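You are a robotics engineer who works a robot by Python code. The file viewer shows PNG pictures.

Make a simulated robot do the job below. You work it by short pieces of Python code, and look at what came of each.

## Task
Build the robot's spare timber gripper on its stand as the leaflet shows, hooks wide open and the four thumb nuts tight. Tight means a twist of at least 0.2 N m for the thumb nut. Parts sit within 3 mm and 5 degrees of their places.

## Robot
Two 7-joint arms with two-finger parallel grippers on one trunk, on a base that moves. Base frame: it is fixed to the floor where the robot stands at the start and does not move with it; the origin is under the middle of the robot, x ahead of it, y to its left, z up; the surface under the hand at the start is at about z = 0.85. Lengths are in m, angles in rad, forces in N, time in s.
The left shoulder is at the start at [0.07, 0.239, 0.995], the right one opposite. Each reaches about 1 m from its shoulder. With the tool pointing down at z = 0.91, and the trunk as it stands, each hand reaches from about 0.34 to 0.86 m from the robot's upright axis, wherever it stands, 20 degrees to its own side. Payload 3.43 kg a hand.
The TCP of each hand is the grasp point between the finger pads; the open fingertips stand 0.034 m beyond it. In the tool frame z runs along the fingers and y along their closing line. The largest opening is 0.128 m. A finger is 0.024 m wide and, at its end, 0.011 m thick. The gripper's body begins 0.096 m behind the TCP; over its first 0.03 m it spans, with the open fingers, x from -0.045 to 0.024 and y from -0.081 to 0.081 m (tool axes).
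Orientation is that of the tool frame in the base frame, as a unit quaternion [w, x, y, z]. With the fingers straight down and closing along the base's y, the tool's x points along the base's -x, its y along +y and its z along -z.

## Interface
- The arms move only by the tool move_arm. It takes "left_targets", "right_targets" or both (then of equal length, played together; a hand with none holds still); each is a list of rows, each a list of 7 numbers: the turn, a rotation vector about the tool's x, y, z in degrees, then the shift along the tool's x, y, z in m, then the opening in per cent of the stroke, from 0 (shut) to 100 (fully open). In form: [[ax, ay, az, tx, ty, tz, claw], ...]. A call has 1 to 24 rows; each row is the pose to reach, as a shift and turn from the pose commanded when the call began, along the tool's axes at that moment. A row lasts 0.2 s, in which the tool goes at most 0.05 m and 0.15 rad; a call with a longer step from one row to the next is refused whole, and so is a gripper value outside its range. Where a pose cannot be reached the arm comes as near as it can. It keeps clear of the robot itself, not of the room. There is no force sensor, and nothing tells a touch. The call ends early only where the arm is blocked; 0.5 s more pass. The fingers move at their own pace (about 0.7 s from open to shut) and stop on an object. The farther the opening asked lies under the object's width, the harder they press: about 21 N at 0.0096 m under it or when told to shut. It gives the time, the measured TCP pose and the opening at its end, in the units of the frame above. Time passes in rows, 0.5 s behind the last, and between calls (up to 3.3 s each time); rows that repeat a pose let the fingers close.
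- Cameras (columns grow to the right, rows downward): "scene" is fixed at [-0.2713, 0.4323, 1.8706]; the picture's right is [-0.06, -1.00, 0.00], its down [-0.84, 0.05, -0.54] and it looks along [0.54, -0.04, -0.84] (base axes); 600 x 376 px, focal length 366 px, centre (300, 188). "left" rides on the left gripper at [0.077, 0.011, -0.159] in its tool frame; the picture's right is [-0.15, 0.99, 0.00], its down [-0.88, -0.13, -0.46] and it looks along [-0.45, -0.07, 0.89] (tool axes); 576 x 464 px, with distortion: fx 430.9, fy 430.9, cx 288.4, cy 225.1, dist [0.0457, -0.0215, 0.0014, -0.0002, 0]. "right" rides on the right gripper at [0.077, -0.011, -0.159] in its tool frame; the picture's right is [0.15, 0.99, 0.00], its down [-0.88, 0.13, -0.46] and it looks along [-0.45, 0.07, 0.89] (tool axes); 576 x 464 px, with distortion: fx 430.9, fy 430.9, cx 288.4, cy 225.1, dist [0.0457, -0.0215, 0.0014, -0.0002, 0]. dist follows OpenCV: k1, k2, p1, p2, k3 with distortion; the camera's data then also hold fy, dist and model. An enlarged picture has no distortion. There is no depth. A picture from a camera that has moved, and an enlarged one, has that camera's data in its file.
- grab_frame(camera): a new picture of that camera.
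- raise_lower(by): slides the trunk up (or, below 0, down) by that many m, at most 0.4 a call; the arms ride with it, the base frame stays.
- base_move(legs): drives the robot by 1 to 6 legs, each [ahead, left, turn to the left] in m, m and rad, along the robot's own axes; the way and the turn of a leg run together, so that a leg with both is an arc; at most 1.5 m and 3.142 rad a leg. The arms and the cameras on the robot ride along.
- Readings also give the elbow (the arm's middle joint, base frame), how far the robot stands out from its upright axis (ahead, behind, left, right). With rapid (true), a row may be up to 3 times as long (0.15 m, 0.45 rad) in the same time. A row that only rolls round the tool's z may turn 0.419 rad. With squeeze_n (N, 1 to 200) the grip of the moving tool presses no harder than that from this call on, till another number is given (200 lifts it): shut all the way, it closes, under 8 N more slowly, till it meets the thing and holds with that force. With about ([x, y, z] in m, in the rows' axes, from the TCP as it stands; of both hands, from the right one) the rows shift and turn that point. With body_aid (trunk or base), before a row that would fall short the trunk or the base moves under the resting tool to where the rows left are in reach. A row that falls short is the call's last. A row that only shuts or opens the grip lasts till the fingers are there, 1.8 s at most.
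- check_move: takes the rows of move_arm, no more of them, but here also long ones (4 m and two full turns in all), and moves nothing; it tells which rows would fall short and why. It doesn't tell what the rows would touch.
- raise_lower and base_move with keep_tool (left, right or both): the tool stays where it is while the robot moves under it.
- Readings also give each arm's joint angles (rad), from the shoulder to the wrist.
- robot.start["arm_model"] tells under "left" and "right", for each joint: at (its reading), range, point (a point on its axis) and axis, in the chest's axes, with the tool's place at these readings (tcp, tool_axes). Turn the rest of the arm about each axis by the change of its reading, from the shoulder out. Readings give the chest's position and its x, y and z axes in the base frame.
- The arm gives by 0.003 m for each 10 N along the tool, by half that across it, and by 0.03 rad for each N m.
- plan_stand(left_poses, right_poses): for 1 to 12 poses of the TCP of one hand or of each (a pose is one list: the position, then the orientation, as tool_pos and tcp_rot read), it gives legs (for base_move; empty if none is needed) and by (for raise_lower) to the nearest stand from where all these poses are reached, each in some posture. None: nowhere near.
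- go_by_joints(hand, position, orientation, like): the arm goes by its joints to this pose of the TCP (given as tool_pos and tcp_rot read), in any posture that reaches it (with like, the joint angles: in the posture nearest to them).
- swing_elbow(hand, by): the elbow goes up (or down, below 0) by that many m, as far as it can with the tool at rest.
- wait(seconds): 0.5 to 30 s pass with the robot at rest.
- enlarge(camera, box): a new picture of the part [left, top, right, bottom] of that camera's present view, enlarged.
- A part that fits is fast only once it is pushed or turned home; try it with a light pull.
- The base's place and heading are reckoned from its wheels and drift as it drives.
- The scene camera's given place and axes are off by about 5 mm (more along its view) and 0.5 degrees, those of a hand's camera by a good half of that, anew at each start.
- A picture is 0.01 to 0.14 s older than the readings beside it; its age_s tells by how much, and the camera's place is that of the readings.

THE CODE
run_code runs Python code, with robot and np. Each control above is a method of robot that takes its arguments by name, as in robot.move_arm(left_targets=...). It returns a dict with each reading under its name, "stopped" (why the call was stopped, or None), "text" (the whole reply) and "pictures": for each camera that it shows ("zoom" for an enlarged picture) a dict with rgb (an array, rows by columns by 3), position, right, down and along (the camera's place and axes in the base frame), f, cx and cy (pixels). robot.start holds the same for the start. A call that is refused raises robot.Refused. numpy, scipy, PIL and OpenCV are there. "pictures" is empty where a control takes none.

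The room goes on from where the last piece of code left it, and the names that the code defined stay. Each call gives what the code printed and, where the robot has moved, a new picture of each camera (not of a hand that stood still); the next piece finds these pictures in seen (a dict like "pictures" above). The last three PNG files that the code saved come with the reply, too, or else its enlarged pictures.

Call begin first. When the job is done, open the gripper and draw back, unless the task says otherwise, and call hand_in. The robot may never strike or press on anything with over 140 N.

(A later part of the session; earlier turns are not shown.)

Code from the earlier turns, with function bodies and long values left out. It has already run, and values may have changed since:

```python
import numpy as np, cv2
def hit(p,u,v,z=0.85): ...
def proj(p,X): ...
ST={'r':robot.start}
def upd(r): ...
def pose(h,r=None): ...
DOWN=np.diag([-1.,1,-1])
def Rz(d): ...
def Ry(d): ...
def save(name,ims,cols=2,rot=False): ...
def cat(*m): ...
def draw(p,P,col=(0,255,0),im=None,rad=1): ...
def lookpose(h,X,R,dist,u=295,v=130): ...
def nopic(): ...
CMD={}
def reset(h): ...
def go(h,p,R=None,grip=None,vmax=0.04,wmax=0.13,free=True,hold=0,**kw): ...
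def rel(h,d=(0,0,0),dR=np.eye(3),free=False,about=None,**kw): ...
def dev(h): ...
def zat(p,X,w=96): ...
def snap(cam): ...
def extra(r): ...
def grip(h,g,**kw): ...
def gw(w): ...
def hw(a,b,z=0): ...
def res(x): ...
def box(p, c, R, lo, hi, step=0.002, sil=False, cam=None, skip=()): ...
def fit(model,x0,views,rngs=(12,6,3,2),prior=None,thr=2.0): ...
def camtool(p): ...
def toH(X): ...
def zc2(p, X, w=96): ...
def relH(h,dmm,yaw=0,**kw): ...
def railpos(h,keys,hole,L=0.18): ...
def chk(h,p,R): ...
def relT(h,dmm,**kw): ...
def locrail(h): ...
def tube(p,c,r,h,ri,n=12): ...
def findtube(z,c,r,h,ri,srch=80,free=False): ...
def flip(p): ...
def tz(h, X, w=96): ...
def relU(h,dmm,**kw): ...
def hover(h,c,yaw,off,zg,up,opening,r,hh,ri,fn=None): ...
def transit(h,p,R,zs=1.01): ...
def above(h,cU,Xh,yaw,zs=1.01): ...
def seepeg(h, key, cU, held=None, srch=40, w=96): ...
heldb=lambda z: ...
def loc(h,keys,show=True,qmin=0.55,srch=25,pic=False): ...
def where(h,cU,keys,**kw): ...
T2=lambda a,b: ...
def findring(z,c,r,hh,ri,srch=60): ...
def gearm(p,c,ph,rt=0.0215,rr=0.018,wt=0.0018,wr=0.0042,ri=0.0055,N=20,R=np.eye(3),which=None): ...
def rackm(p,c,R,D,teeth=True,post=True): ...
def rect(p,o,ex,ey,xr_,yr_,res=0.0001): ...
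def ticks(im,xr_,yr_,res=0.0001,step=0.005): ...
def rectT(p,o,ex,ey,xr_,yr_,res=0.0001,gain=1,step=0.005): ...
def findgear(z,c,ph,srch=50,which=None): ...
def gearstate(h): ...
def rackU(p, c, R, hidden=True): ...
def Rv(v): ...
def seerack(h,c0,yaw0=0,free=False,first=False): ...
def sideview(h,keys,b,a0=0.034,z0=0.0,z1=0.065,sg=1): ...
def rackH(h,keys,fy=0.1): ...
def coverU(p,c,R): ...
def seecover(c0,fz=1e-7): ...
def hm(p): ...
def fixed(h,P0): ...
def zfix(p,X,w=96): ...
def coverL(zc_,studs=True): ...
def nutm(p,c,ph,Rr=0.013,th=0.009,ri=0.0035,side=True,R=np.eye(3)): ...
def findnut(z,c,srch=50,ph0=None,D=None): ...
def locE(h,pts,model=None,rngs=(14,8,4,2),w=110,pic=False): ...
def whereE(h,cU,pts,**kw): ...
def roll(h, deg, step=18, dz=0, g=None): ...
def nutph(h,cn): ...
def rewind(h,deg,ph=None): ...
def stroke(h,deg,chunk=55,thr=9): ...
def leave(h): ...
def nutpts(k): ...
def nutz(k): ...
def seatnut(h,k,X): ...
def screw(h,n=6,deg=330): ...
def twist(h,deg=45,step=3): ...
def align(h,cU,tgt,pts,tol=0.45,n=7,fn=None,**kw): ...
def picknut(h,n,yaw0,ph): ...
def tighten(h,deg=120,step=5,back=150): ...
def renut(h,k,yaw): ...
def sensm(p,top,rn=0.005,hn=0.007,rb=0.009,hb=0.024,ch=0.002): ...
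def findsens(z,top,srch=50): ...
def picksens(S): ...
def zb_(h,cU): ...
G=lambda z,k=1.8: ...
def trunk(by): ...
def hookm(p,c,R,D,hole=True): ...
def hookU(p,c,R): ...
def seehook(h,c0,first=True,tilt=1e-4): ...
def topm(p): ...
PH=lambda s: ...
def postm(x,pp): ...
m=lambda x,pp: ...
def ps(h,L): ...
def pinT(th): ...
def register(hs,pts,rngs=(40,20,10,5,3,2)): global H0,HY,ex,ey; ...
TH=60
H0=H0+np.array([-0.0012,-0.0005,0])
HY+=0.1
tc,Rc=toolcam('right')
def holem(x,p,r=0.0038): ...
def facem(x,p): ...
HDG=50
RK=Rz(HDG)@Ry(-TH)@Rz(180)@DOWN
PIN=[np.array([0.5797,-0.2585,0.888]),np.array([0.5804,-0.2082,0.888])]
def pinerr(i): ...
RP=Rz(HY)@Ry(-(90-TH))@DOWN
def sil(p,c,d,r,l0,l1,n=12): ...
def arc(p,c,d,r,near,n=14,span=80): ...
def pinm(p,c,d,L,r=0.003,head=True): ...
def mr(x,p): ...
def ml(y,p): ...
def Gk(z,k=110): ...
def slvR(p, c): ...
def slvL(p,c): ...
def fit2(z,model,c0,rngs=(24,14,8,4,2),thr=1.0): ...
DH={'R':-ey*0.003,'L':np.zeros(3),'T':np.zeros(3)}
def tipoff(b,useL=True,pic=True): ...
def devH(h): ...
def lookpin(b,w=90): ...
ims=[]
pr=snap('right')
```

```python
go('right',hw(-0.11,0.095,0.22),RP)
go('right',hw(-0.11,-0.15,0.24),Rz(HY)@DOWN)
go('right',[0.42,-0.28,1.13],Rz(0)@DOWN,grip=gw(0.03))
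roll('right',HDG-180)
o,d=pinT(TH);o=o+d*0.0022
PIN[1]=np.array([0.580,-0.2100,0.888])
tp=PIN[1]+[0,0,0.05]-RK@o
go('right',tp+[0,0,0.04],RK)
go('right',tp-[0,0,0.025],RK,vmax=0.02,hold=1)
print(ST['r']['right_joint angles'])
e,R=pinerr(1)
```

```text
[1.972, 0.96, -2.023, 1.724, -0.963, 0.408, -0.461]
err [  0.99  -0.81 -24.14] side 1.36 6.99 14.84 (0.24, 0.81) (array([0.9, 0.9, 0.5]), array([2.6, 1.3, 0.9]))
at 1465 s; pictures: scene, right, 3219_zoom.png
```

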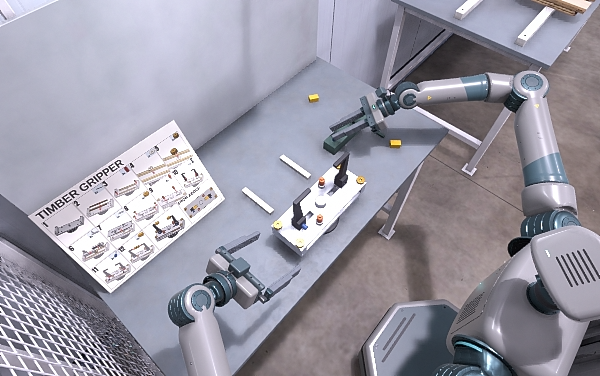

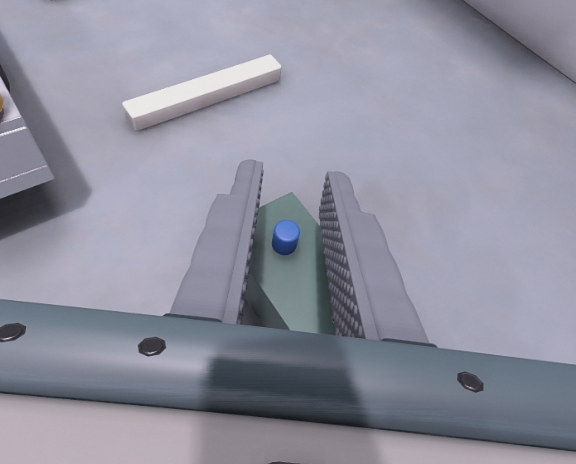

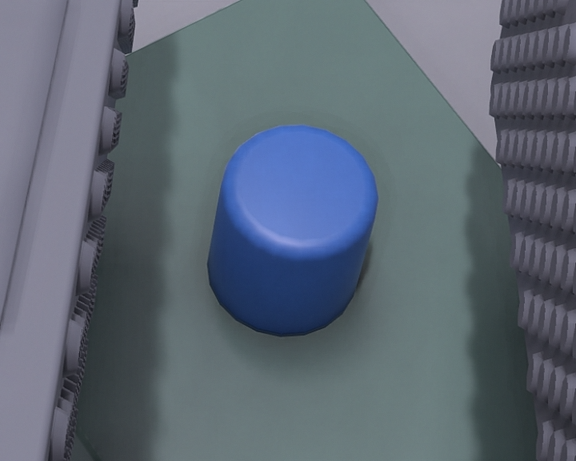

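```python
rel('right',[e[0],e[1],e[2]+0.007],vmax=0.007,hold=1);e,R=pinerr(1)
rel('right',[e[0]*0.7,e[1]*0.7,e[2]],vmax=0.004,hold=1);e,R=pinerr(1)
for k in range(4):
    s=e@R[:,1]
    if abs(s)<0.0006: break
    rel('right',R[:,1]*np.clip(s*0.5,-.0007,.0007),hold=1);e,R=pinerr(1)
assert np.linalg.norm(e)<0.0015
print(grip('right',gw(0.018)),grip('right',gw(0.013)),grip('right',0));e,R=pinerr(1)
rel('right',[0,0,0.012],vmax=0.004);print(dev('right'))
rel('right',[0,0,0.05],vmax=0.008);print(dev('right'),ST['r']['right_grip_width'])
nopic()
```

```text
err [ 0.43  0.73 -7.41] side -0.13 7.02 14.97 (0.28, 0.74) (array([ 0.1, -0.9, -0.5]), array([2.6, 1.3, 0.9]))
err [ 0.64  0.18 -0.39] side 0.38 7.0 15.02 (0.29, 0.81) (array([-0.1, -0.3, -0.2]), array([2.6, 1.3, 0.9]))
0.0179 0.0138 0.0129
err [-0.12 -0.11 -0.03] side -0.02 7.13 14.75 (0.36, 0.49) (array([-0.3,  0.1, -0.6]), array([1.5, 3. , 2.8]))
(array([0.2, 0.2, 0. ]), array([1.5, 3. , 2.8]))
(array([1.2, 0.3, 1. ]), array([1.5, 3. , 2.8])) 0.013
at 1471 s; pictures: scene, right
```

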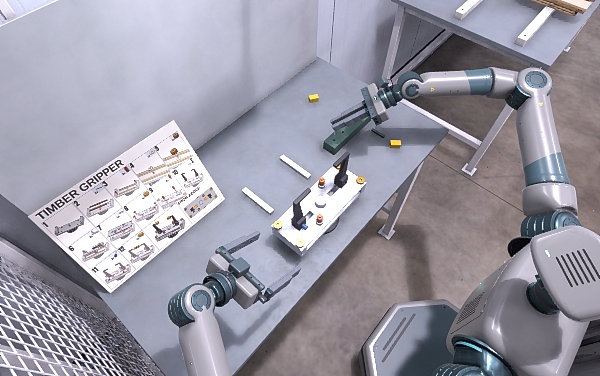

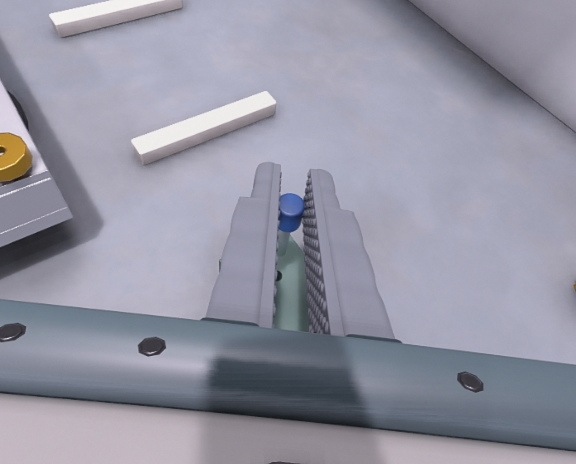

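```python
rel('right',[0,0,0.06],free=True)
go('right',[0.42,-0.28,1.13],Rz(HDG-180)@DOWN)
roll('right',180-HDG)
go('right',hw(-0.11,-0.15,0.22),Rz(HY)@DOWN)
go('right',hw(-0.11,-0.0955,0.16),RP)
go('right',hw(-0.075,-0.0955,0.075)-RP@o,RP,vmax=0.025,hold=1)
print(ST['r']['right_joint angles'],dev('right'),ST['r']['right_grip_width'])
R=Rz(HY-90)@Ry(-52)@DOWN
Xq=hw(-0.05,-0.0945,0.055)
pl=lookpose('left',Xq,R,0.50,v=135);print(toH(pl),toH(pl+R@[0,0,.034]));chk('left',pl,R)
```

```text
[2.429, 0.375, -1.92, 2.22, -1.45, 1.22, -1.36] (array([ 1.9,  0.5, -1.3]), array([-2.4, -1.2, -2.4])) 0.013
[-0.0495  0.1937  0.2114] [-0.0495  0.1669  0.1904]
every row is in reach
at 1482 s; pictures: scene, right
```

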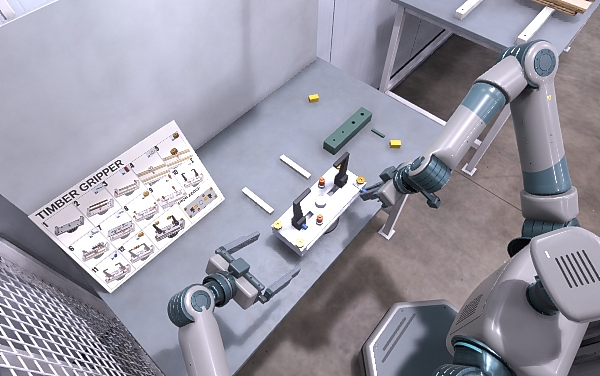

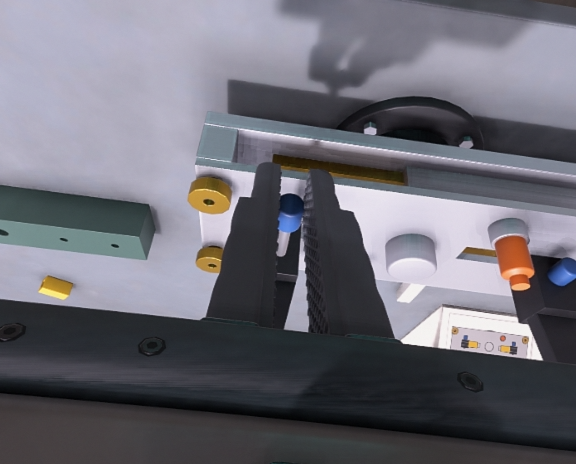

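```python
go('left',pl,R,hold=1,vmax=0.025)
pr=snap('right');t,Rt=camtool(pr);zr=zat(pr,t+Rt@(o+d*0.008),110)
x,q=fit(mr,[0,0,0,0,0,0.0322],[zr],rngs=(14,8,4,2),prior=[.0005,.0005,.0005,1e-4,1,1]);print('right',x*[1e3,1e3,1e3,1,1,1e3],q)
save('b.png',[draw(zr,mr(x,zr)[0])],1)
op=o+x[:3];op[2]=o[2]+x[2]*0.55
go('right',hw(-0.062,-0.0955,0.052)-RP@op,RP,vmax=0.012,hold=1)
DH['R']=np.zeros(3)
e=tipoff(-0.0955)
```

```text
right [ 0.0327  0.0975 -1.4303 -0.     -0.2368 32.3622] (0.14, 0.74)
[ 1.1 -0.3  0.8] [ 2.2 -0.2  0.2]
hole-tip [14.07 -0.18  0.09] res [0.44] (0.28, 0.79) (0.19, 0.89) (0.23, 0.75) tip [-28.4 -95.4  51.5] (array([-0.2, -0.5, -0.1]), array([-1.8, -1. , -4.7]))
at 1485 s; pictures: scene, right, left, b.png, a.png
```

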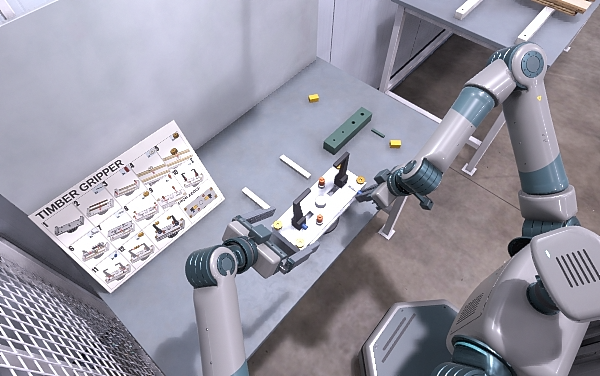

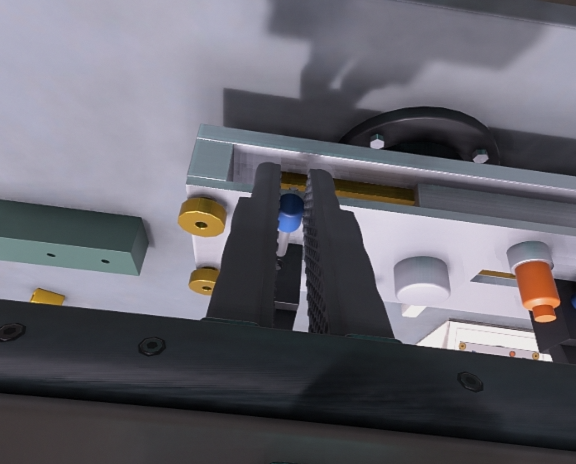

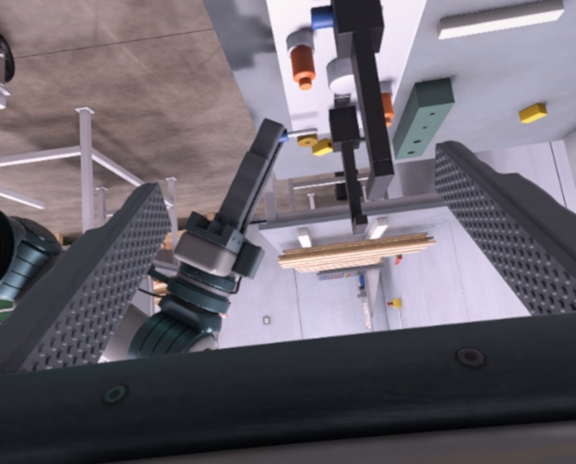

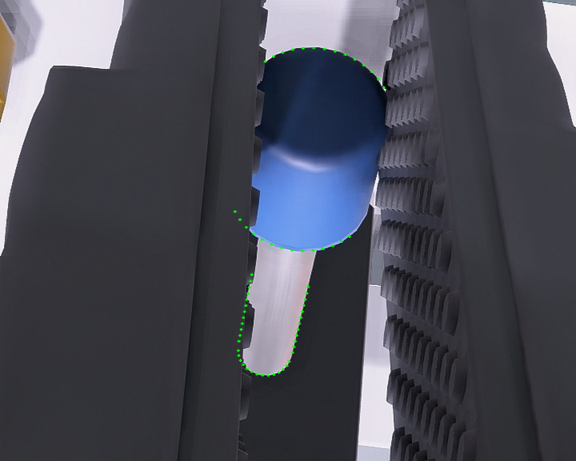

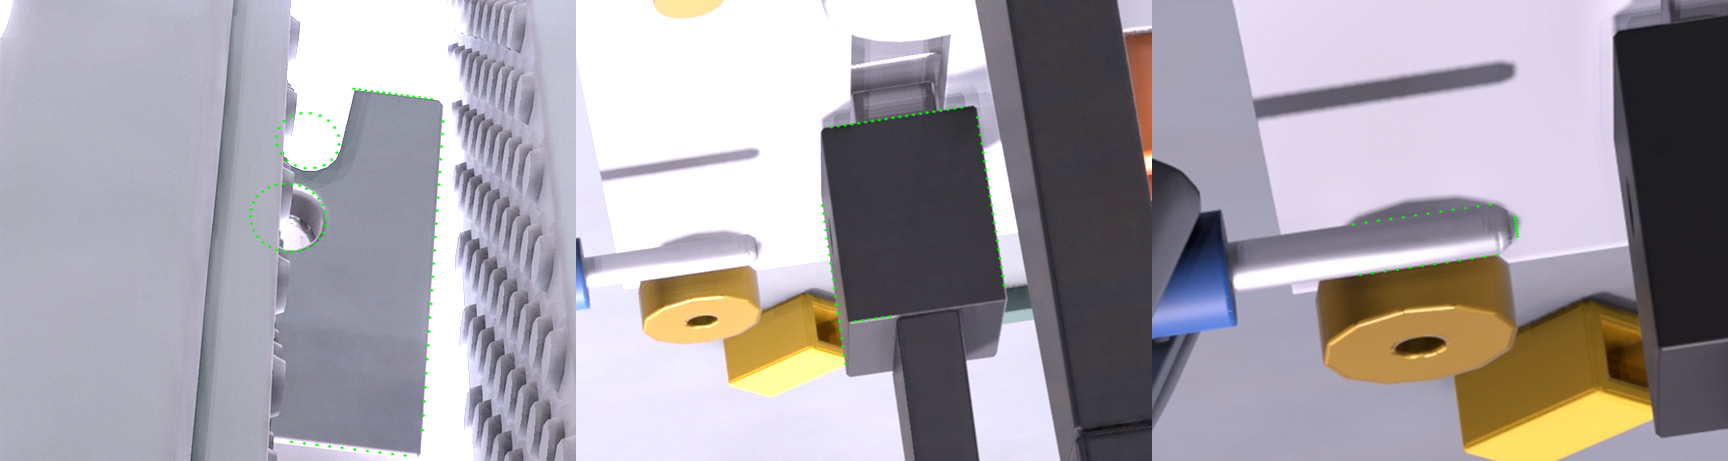

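```python
relH('right',[e[0]-3,e[1]-0.2,e[2]],vmax=0.004,hold=1)
e=tipoff(-0.0955)
```

```text
[ 1.  -0.4  1.5] [ 2.2 -0.2  0.1]
hole-tip [ 3.73 -0.02 -0.48] res [0.28] (0.27, 0.69) (0.19, 0.91) (0.06, 0.97) tip [-18.1 -93.7  51.9] (array([-0.2, -0.2, -0.8]), array([-1.5, -3.8, -1.9]))
at 1486 s; pictures: scene, right, a.png
```

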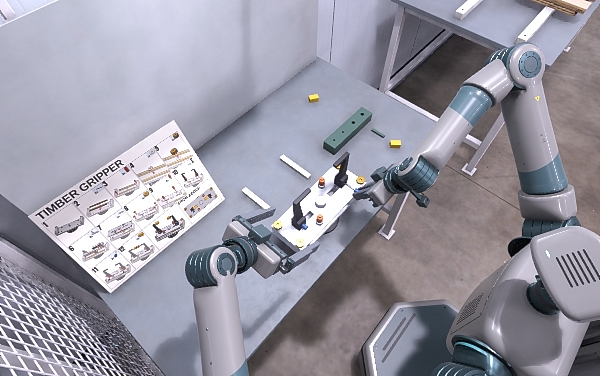

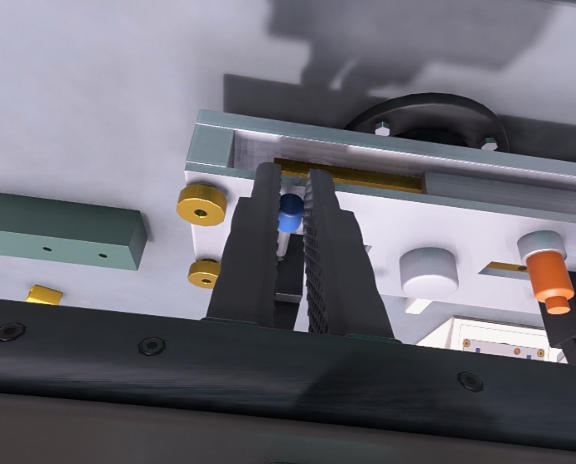

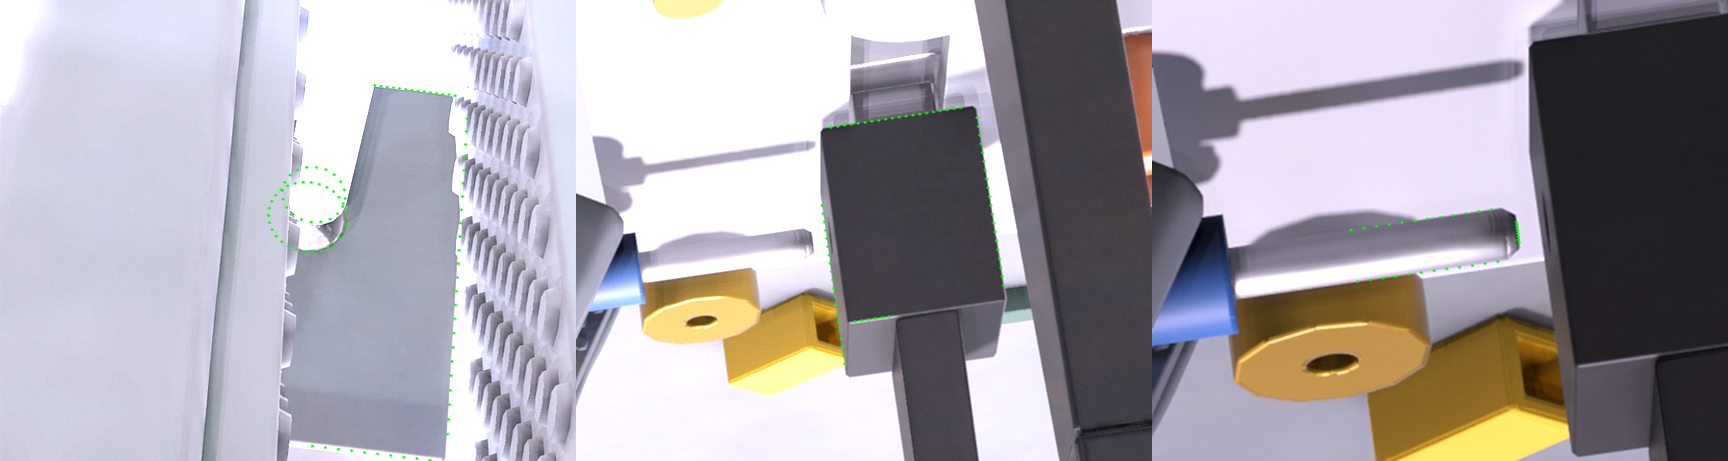

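```python
relH('right',[2,-0.2,-0.3],vmax=0.003);tr=2
while tr<48:
    st=3 if tr<33 else 1.4
    relH('right',[st,0,0],vmax=0.003);tr+=st
    print(round(tr,1),devH('right'))
    if devH('right')[0][0]<(-2.8 if tr<36 else -3.8): break
save('a.png',[lookpin(-0.0955,70)],1)
```

```text
5 (array([ 0.1,  0.3, -0.5]), array([-0.7, -3.5, -4.4]))
8 (array([-0.7, -1. ,  0.3]), array([-0.7, -3.5, -4.4]))
11 (array([-0.4,  0.9, -0.4]), array([-2.5, -1.3, -2.2]))
14 (array([ 0.9,  0.5, -0.1]), array([-2.5, -1.3, -2.2]))
17 (array([ 0.7, -0.1, -0.3]), array([-2.5, -1.3, -2.2]))
20 (array([-0.6,  0.6,  0.7]), array([ 0.2,  0.2, -2.3]))
23 (array([ 0.7,  1. , -0.6]), array([-1.5,  2.5,  0. ]))
26 (array([0.8, 1.1, 1.1]), array([-2.5, -1.3, -2.2]))
29 (array([0.2, 0.8, 0.7]), array([-1.1,  0.8, -4.5]))
32 (array([-0.1,  0.1,  0.7]), array([-1.8, -1. , -4.7]))
35 (array([-0.2,  0.7,  0.2]), array([-1.2, -1.8,  0. ]))
36.4 (array([-0.4,  1.1, -1.5]), array([-1.2, -1.8,  0. ]))
37.8 (array([-0.1,  0.4,  0.1]), array([-0.7, -2. , -1.7]))
39.2 (array([-0.3,  0.2, -0.2]), array([-1.5,  1. , -2.8]))
40.6 (array([-1.7,  0.2, -0.1]), array([-1.3,  3. , -0.8]))
42.0 (array([-2.9,  0.2,  0.1]), array([-0.8,  2.8, -2.6]))
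43.4 (array([-4.2,  0.1,  0.2]), array([-1.9,  5.3, -2.8]))
at 1496 s; pictures: scene, right, a.png
```

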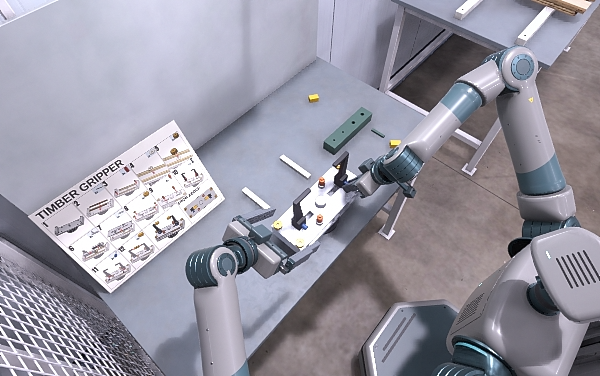

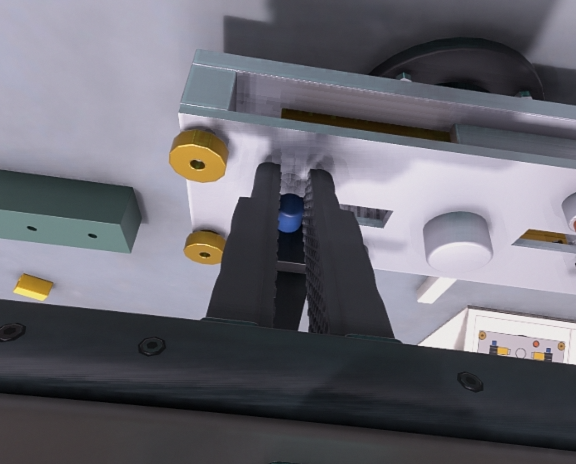

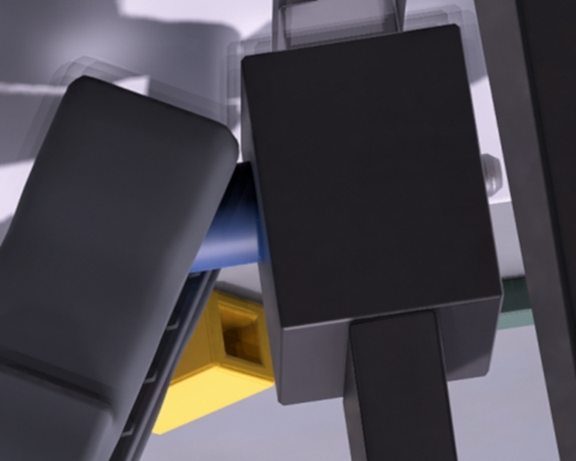

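```python
ims=[]
relH('right',[-2.0,0,0],vmax=0.003);print(devH('right'))
print(grip('right',gw(0.022)),devH('right'))
relH('right',[-12,0,2],vmax=0.004);relH('right',[-25,0,25],vmax=0.012,hold=1)
ims.append(lookpin(-0.0955,70))
pr=snap('right');ims.append(Gk(zat(pr,hw(-0.02,-0.095,0.052),110),160))
save('a.png',ims,2)
```

```text
(array([-2.1,  0.2,  0.2]), array([-1.9,  5.3, -2.8]))
0.0217 (array([-1.3,  0.8, -0.1]), array([ 5.6,  7. , -3.5]))
at 1499 s; pictures: scene, right, a.png
```

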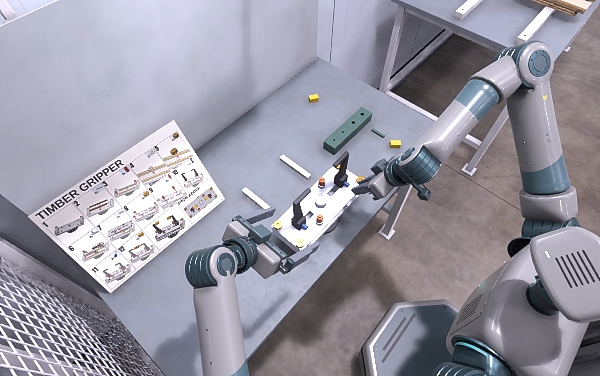

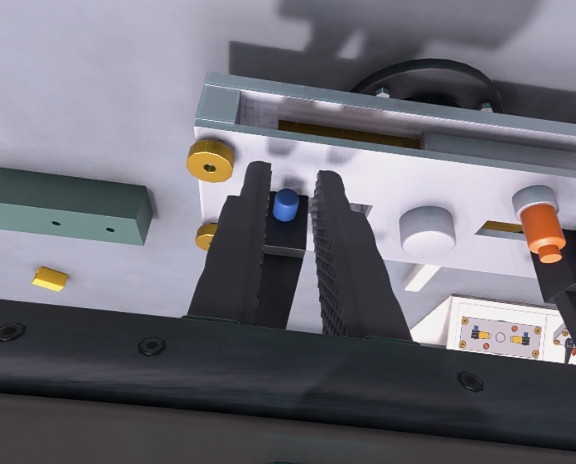

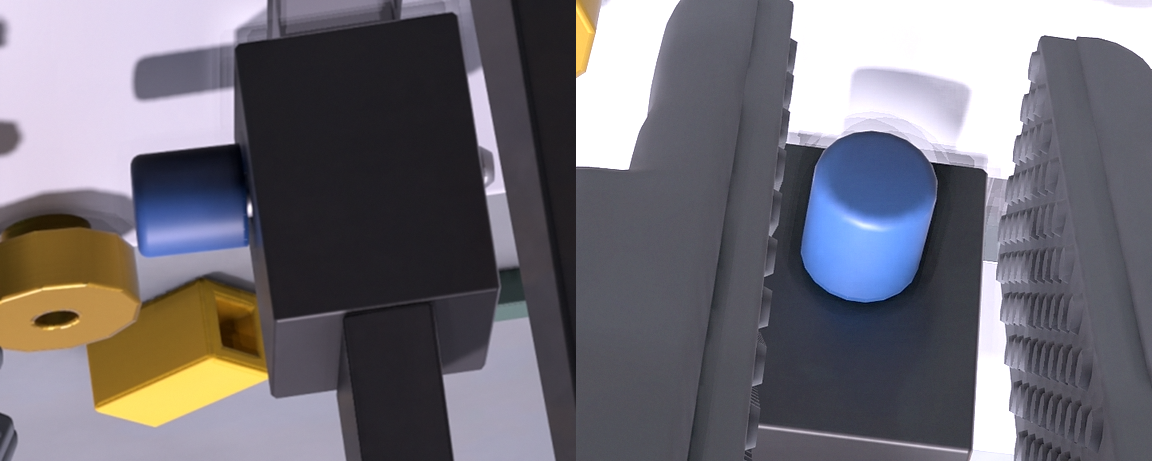

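```python
cor=np.array([-0.012,0,0.034])
def nudge(b,f=-2.2):
    grip('right',0)
    go('right',hw(-0.040,b,0.0525)-RP@cor,RP,vmax=0.01,hold=1)
    for i in range(12):
        relH('right',[1.5,0,0],vmax=0.003);print(i,devH('right')[0],end=' ')
        if devH('right')[0][0]<f: break
    a=lookpin(b,70)
    relH('right',[-4,0,0],vmax=0.002);relH('right',[-20,0,15],vmax=0.008,hold=1)
    return [a,lookpin(b,70)]
ims=nudge(-0.0955)
save('a.png',ims,2)
```

```text
0 [-0.6 -0.4 -1. ] 1 [ 0.4 -0.3  0.5] 2 [-0.6  0.2 -1.2] 3 [-0.5 -0.  -0.6] 4 [ 0.2  2.2 -0.6] 5 [0.3 0.1 0.2] 6 [-0.4  0.2  0.1] 7 [0.4 0.1 0.4] 8 [-0.8  0.1  0. ] 9 [-2.1  0.2  0.4] 10 [-4.9  0.9 -0.3]
at 1509 s; pictures: scene, right, a.png
```

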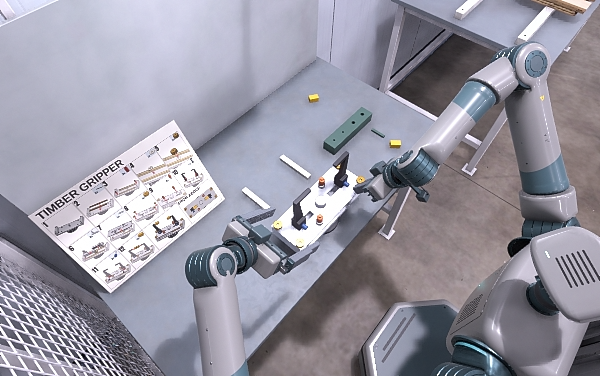

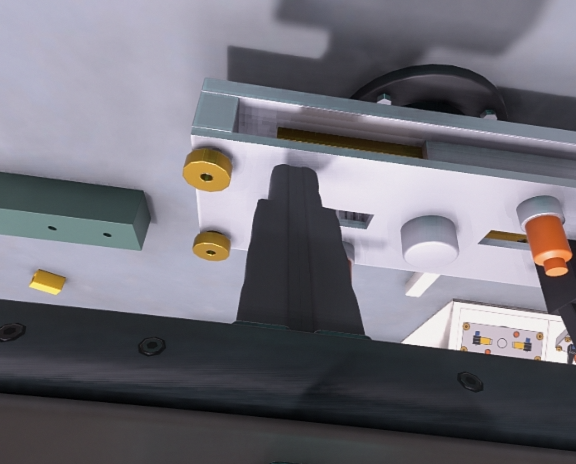

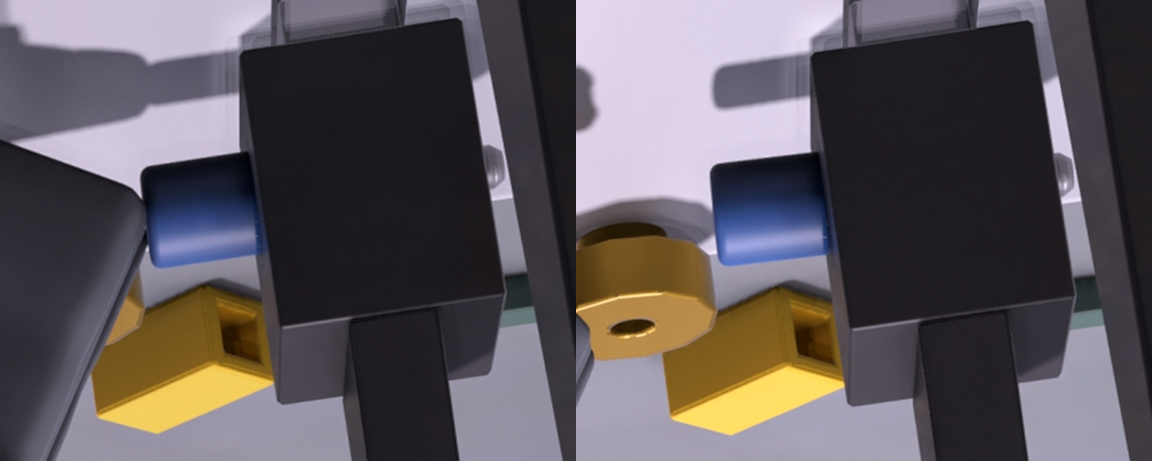

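```python
go('right',hw(-0.11,-0.11,0.20),RP)
go('right',[0.33,-0.28,1.12],Rz(0)@DOWN,grip=gw(0.06))
rel('left',[0,0.10,0.03],free=True)
go('left',[0.33,0.36,1.13],Rz(-90)@DOWN)
r=upd(robot.raise_lower(by=0.10,keep_tool='both'));print(r['stopped'],extra(r),r['stands out'])
r=upd(robot.base_move(legs=[[0.19,0,0]]));print(r['stopped'],extra(r),r['robot x, y, heading'],r['stands out'])
for h in ('left','right'): reset(h)
print(pose('right')[0],pose('left')[0],r['right_joint angles'])
PADS=[np.array([0.415,-0.365,0.8497]),np.array([0.785,-0.352,0.8497])]
R=Rz(-120)@DOWN
roll('right',-120)
go('right',lookpose('right',PADS[0]+[0,0,0.01],R,0.30,v=130),R,hold=1)
p=snap('right');z=zat(p,PADS[0]+[0,0,0.01],110);PV=[z]
save('a.png',[z['rgb']],1)
```

```text
None [] [0.578, 0.299, 0.667, 0.629]
None [] [0.0148, 0.0183, 0.775] [0.578, 0.299, 0.667, 0.629]
[ 0.5177 -0.2843  1.1185] [0.5216 0.357  1.1311] [2.374, 0.871, -1.953, 1.944, -1.021, 1.635, -2.15]
at 1523 s; pictures: scene, right, left, a.png
```

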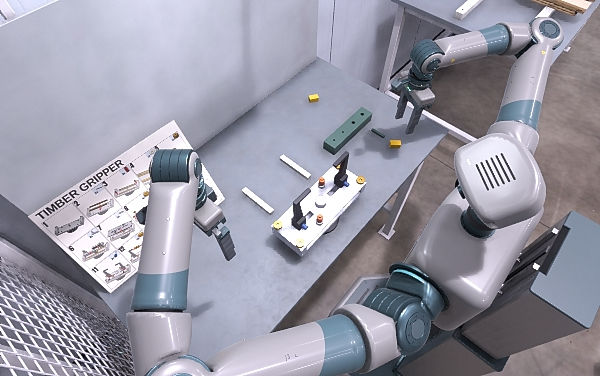

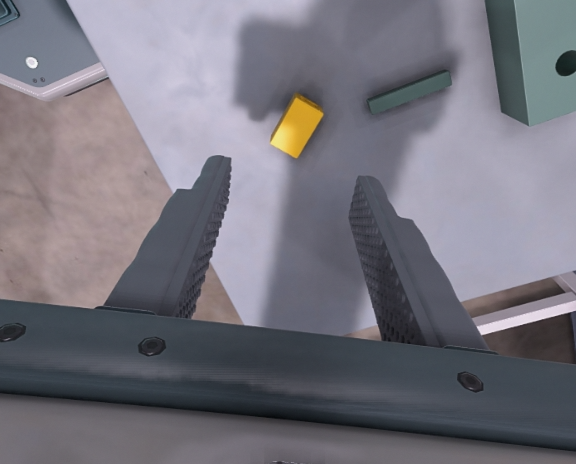

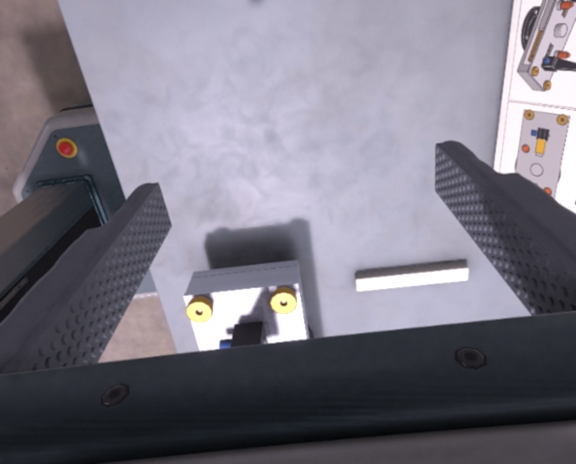

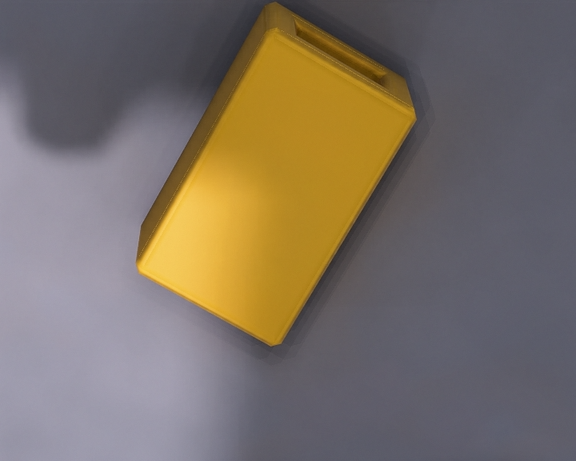

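```python
A_=[hit(z,u,v,0.869) for u,v in [(272,30),(415,115),(277,347),(136,266)]]
c=np.mean(A_,0);dv=(A_[0]+A_[1]-A_[2]-A_[3])/2;yawp=np.degrees(np.arctan2(dv[1],dv[0]));print(c,yawp,np.linalg.norm(dv),np.linalg.norm(A_[0]-A_[1]))
PADS[0]=np.array([c[0],c[1],0.8497]);YP=[yawp,None]
R=Rz(yawp-180)@Ry(-15)@DOWN
pl=lookpose('right',PADS[0]+[0,0,0.01],R,0.33,v=200);print(pl);chk('right',pl,R)
```

```text
[ 0.4156 -0.3573  0.869 ] 38.39862822781828 0.03478601071292744 0.020890600831227468
[ 0.4771 -0.2919  0.984 ]
every row is in reach
at 1523 s; pictures: scene
```

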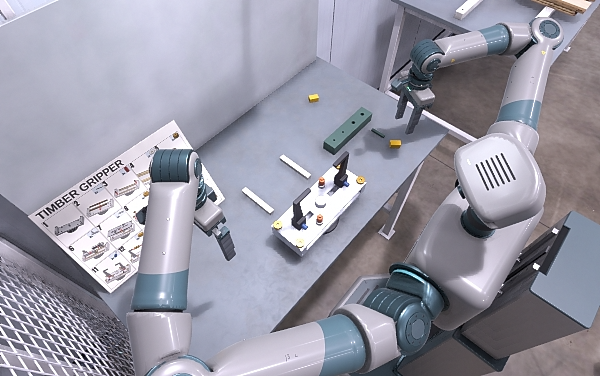

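```python
go('right',pl,R,hold=1)
p=snap('right');z=zat(p,PADS[0]+[0,0,0.01],96);PV.append(z)
def padm(p,c,R,D,inner=False):
    L,w,h=D[:3]
    m=[box(p,c,R,[-L/2,-w/2,0],[L/2,w/2,h],step=(16,12,10),sil=True)]
    return cat(*m)
m=lambda x,pp:padm(pp,np.array([x[0],x[1],0.8497])+(x[6]*pp['right']+x[7]*pp['down'] if pp is PV[1] else 0),Rz(x[2]),x[3:6])
x,q=fit(m,[PADS[0][0],PADS[0][1],yawp,0.035,0.0215,0.0195,0,0],PV,rngs=(24,14,8,4,2),prior=[1,1,100,1,1,1,.01,.01]);print(x*[1,1,1,1e3,1e3,1e3,1e3,1e3],q)
save('a.png',[draw(v,m(x,v)[0]) for v in PV],2)
```

```text
[ 0.4155 -0.3576 38.4829 35.8889 21.9741 18.1357 -0.1872  1.0724] (0.13, 0.82)
at 1524 s; pictures: scene, right, a.png
```

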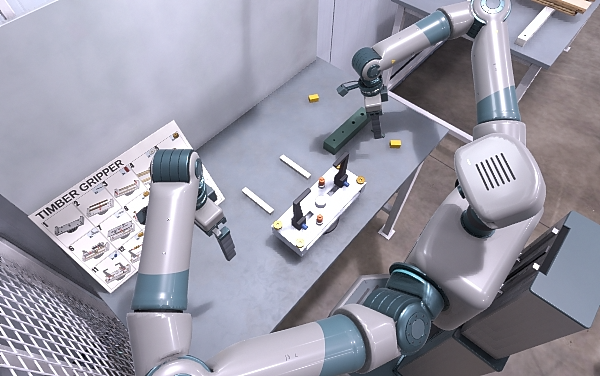

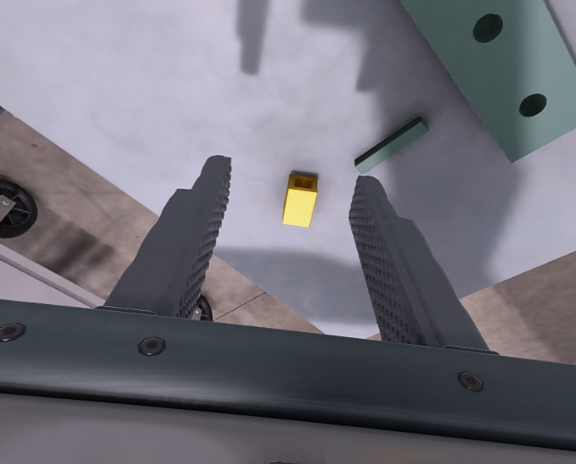

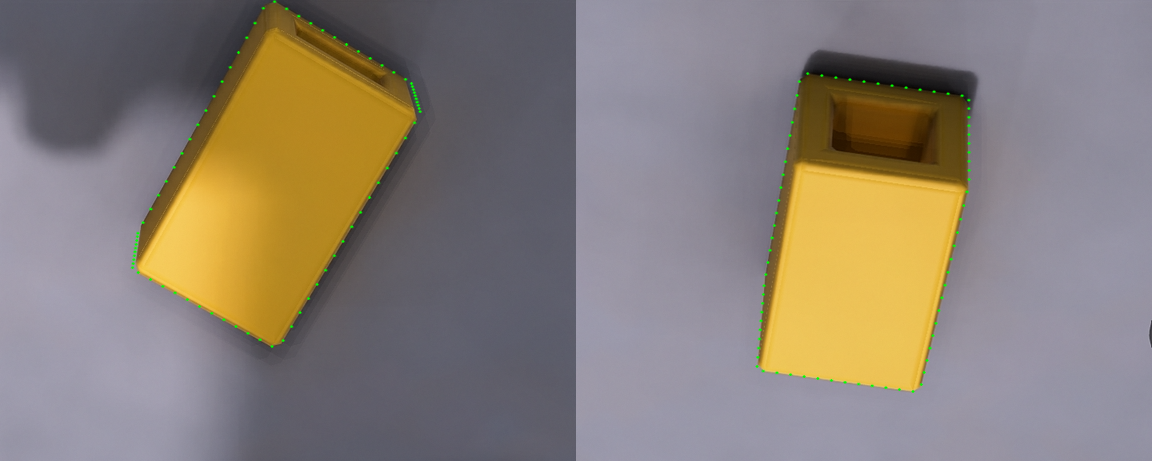

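```python
PADS[0]=np.array([x[0],x[1],0.8497]);YP[0]=x[2]
Rp=Rz(YP[0]);z=PV[1];c=PADS[0]+x[6]*z['right']+x[7]*z['down']+Rp@[0.018,0,0]
yy,zz=np.meshgrid(np.linspace(-.015,.015,601),np.linspace(.025,-.005,601))
uv=proj(z,c+np.outer(yy.ravel(),Rp[:,1])+np.outer(zz.ravel(),[0,0,1.])).reshape(601,601,2).astype(np.float32)
import cv2
im=cv2.remap(Gk(z,170),uv[...,0],uv[...,1],cv2.INTER_CUBIC)
for k in range(0,601,100): im[k,:8]=255;im[:8,k]=255
save('b.png',[im],1)
RQ=Rz(YP[0]-180)@DOWN
go('right',PADS[0]+Rz(YP[0])@[-0.002,0,0.037+0.04],RQ,grip=gw(0.04),hold=1)
print(ST['r']['right_joint angles'])
```

```text
[2.22, 1.267, -2.136, 2.414, -1.41, 1.473, 0.405]
at 1526 s; pictures: scene, right, b.png
```

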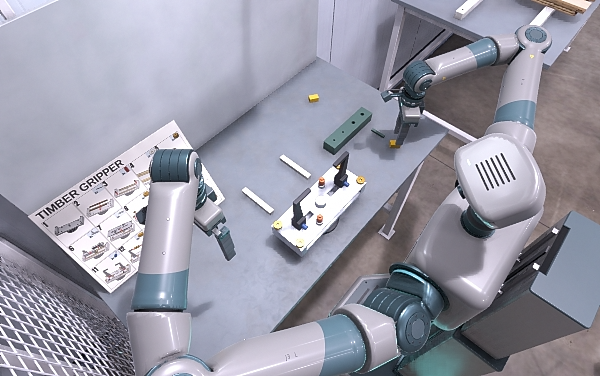

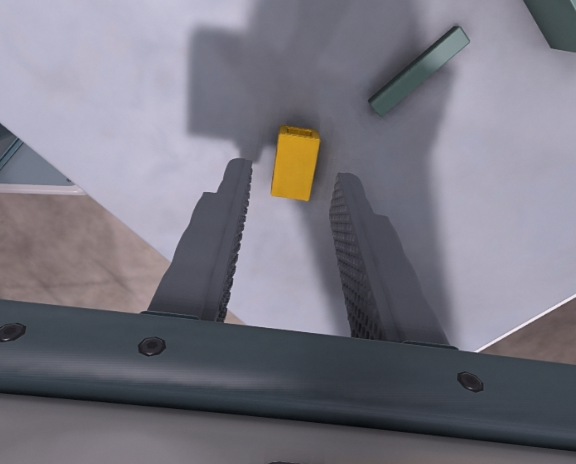

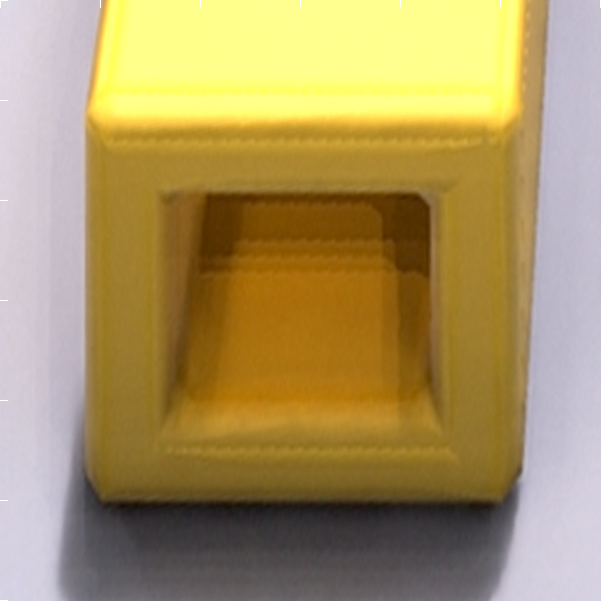

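```python
PD=(0.036,0.022,0.0186);PZ=0.0005
def seepad(c0,zfix=True,rngs=(24,14,8,4,2),tilt=1e-4):
    # c0: bottom centre in upright tool axes; the mouth points along -x
    snap('right');z=tz('right',np.array(c0)+[0,0,0.012],130)
    m=lambda x,pp:box(pp,x[:3],Rv([0,x[4],x[3]]),[-.018,-.011,PZ],[.018,.011,PZ+PD[2]],step=(16,12,10),sil=True)
    x,q=fit(m,list(c0)+[0,0],[z],rngs=rngs,prior=[1,1,1e-7 if zfix else 1,100,tilt]);print('pad',np.round(x[:3]*1e3,2),np.round(x[3:],2),q)
    return x,q,draw(z,m(x,z)[0])
zt=0.8497-pose('right')[0][2]
x,q,im1=seepad([-0.002,0,zt],rngs=(40,24,14,8,4,2));assert q[1]>0.6
relU('right',[x[0]*1e3+2,x[1]*1e3,0]);rel('right',[0,0,-0.03],Rz(x[3]),vmax=0.012,hold=1)
zt=0.8497-CMD['right'][0][2]
x,q,im2=seepad([-0.002,0,zt]);print(dev('right'),ST['r']['right_joint angles'])
save('a.png',[im1,im2],2)
```

```text
pad [ -2.21   1.36 -77.7 ] [-0.31 -0.  ] (0.42, 0.71)
pad [ -2.22   0.77 -47.18] [ 0.23 -0.  ] (0.27, 0.71)
(array([-1. , -0.2,  0.6]), array([-3.8,  2.7, -0.9])) [2.145, 1.265, -2.159, 2.419, -1.491, 1.426, 0.428]
at 1528 s; pictures: scene, right, a.png
```

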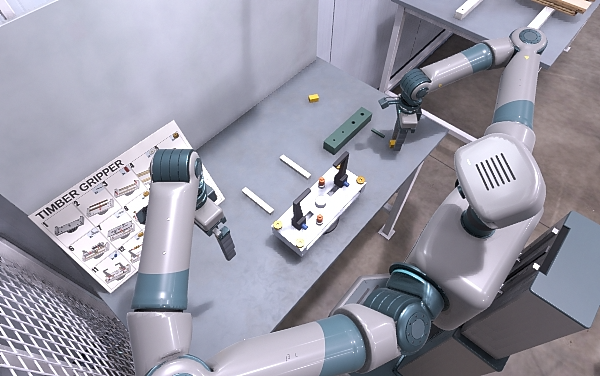

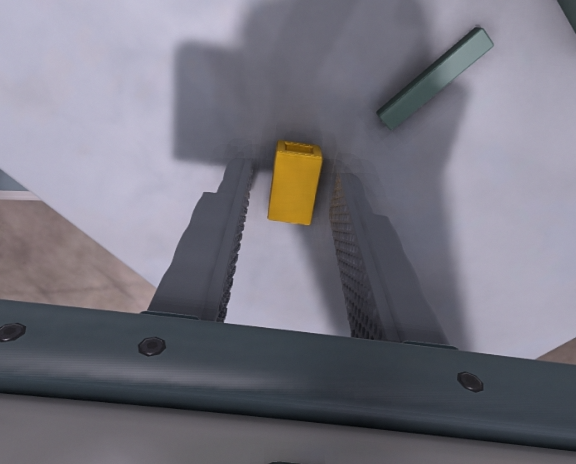

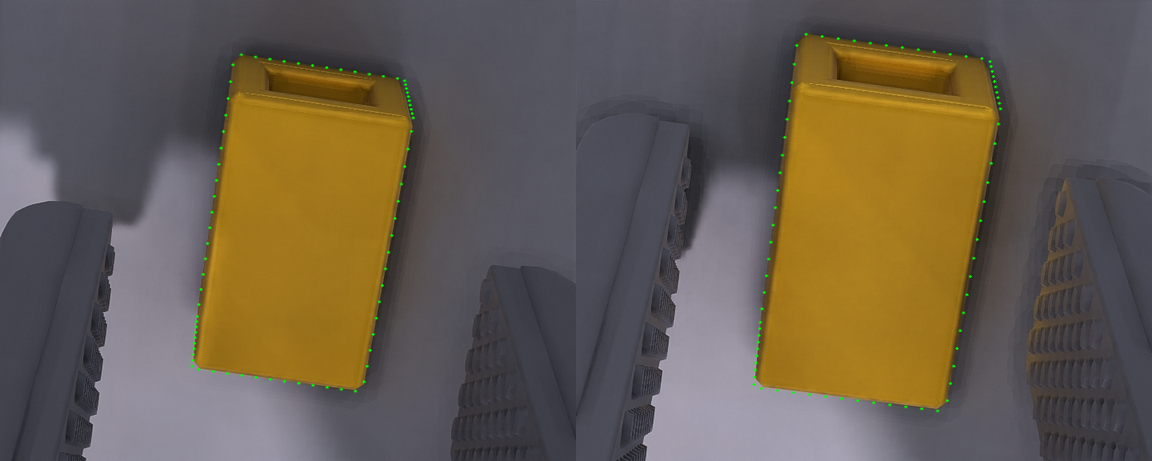

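```python
relU('right',[0,x[1]*1e3,-10],vmax=0.005,hold=1);print(dev('right'))
print(grip('right',gw(0.026)),grip('right',gw(0.021)),grip('right',0),dev('right'))
zt=0.8497-0.5*(CMD['right'][0][2]+pose('right')[0][2])
rel('right',[0,0,0.01],vmax=0.005);rel('right',[0,0,0.06],vmax=0.02,hold=1)
x,q,im=seepad([-0.002,0,zt]);cp=x[:3].copy()
save('a.png',[im],1)
```

```text
(array([ 0.1,  0.5, -0.1]), array([-3.8,  2.7, -0.9]))
0.0262 0.0217 0.0215 (array([-1.1,  0.6, -0.1]), array([-1.7,  4.6, -0.9]))
pad [ -1.97   0.1  -37.14] [1.4 0. ] (0.76, 0.46)
at 1533 s; pictures: scene, right, a.png
```

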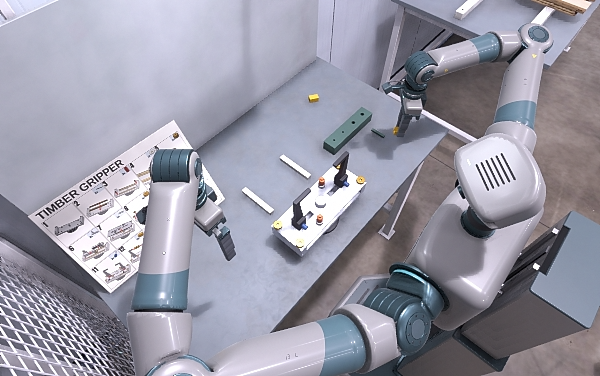

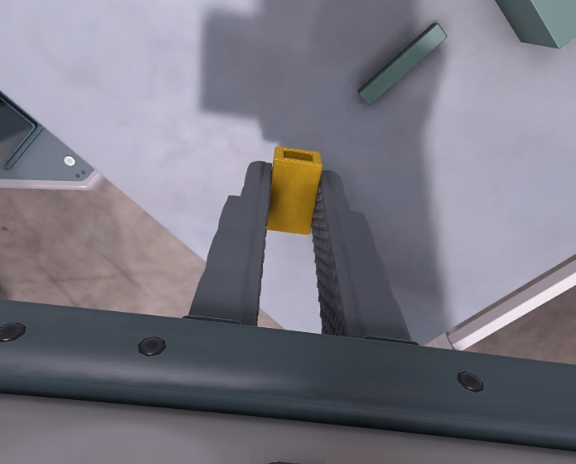

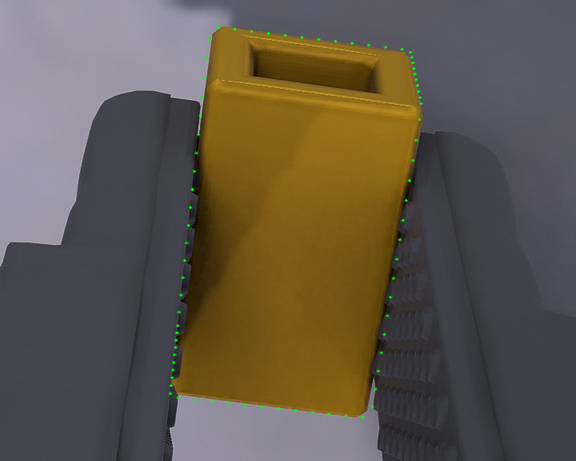

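```python
cm=np.array([cp[0]-0.018,0,cp[2]+0.0099])
rel('right',[0,0,0.17],free=True)
above('right',cm,hw(0,0.030,0.215),HY-90,zs=1.15)
print(ST['r']['right_joint angles'])
PB=[(-0.058,0.105,0.034),(0,0.15,0.034),(0.058,0.105,0.034),(0.058,0.02,0.034),(-0.058,0.0,0.034)]
xr,ims=register(['right'],PB)
xl,ims2=register(['left'],PB)
save('b.png',ims,3)
```

```text
[2.286, 0.185, -1.625, 1.824, -0.869, 1.485, 0.026]
2 [  3.7709 262.4938  -0.1045] -0.0942314211777132 (9, 0.0)
2 [3.9987 4.7327 9.4649] -0.24681130870472892 (0.12, 0.78)
at 1539 s; pictures: scene, right, b.png
```

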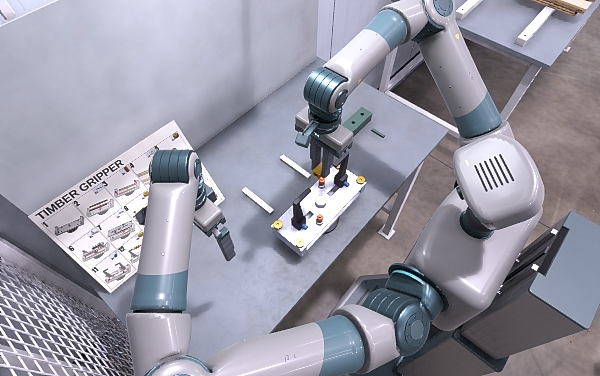

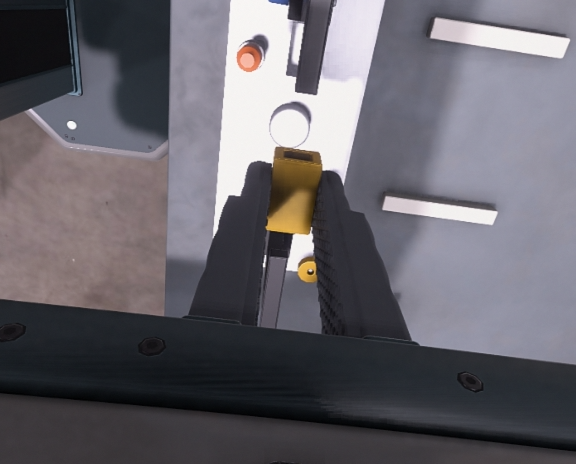

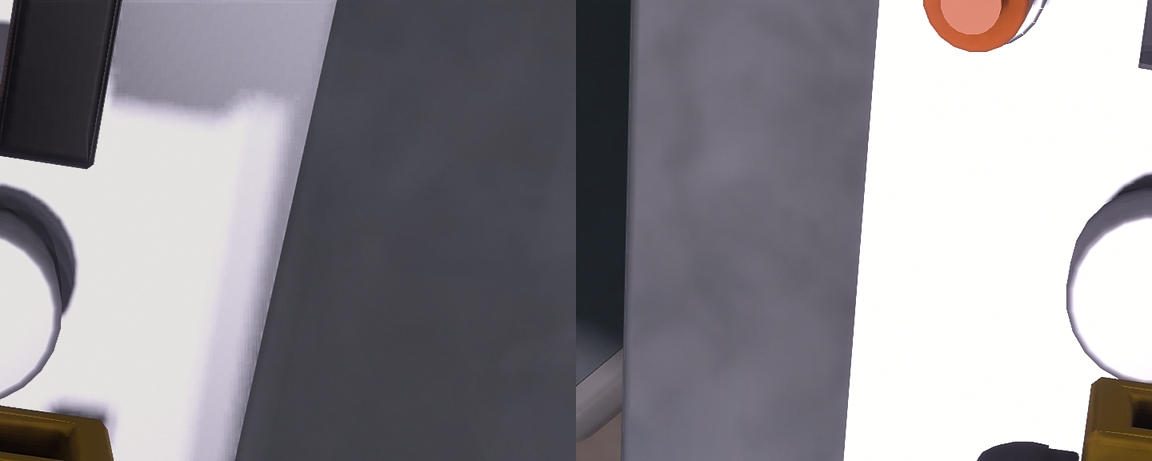

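```python
def register(hs,pts,rngs=(40,20,10,5,3,2)):
    ZS=[]
    for h in hs:
        p=snap(h)
        for X in pts:
            X=hw(*X);u,v=proj(p,X)[0]
            if 10<u<566 and 5<v<320: ZS.append(zat(p,X,130))
    P0,T0=topm(None)
    mm=lambda x,pp:((P0-H0)@Rz(x[3]).T+H0+x[:3],T0@Rz(x[3]).T)
    x,q=fit(mm,np.zeros(4),ZS,rngs=rngs,prior=[.01,.01,1e-6,2]);print(len(ZS),x[:3]*1e3,x[3],q)
    return x,[draw(z,mm(x,z)[0]) for z in ZS]
xj,ims=register(['right','left'],PB+[(0.058,0.07,0.034),(-0.058,0.06,0.034)])
save('b.png',ims,3)
RO=Rz(HY-120)@Ry(-58)@DOWN
Xo=hw(0,0.05,0.169)
pl=lookpose('left',Xo,RO,0.38,v=135);print(pl,toH(pl+RO@[0,0.075,.034]),toH(pl+RO@[0,-0.075,.034]),pl+RO@tc);chk('left',pl,RO)
```

```text
6 [-0.1182 -1.7545 -0.    ] -0.28843176251619856 (0.32, 0.64)
[0.5346 0.2552 1.1611] [0.1425 0.1516 0.2417] [0.0126 0.2266 0.2417] [0.6166 0.4175 1.1798]
every row is in reach
at 1539 s; pictures: scene, b.png
```

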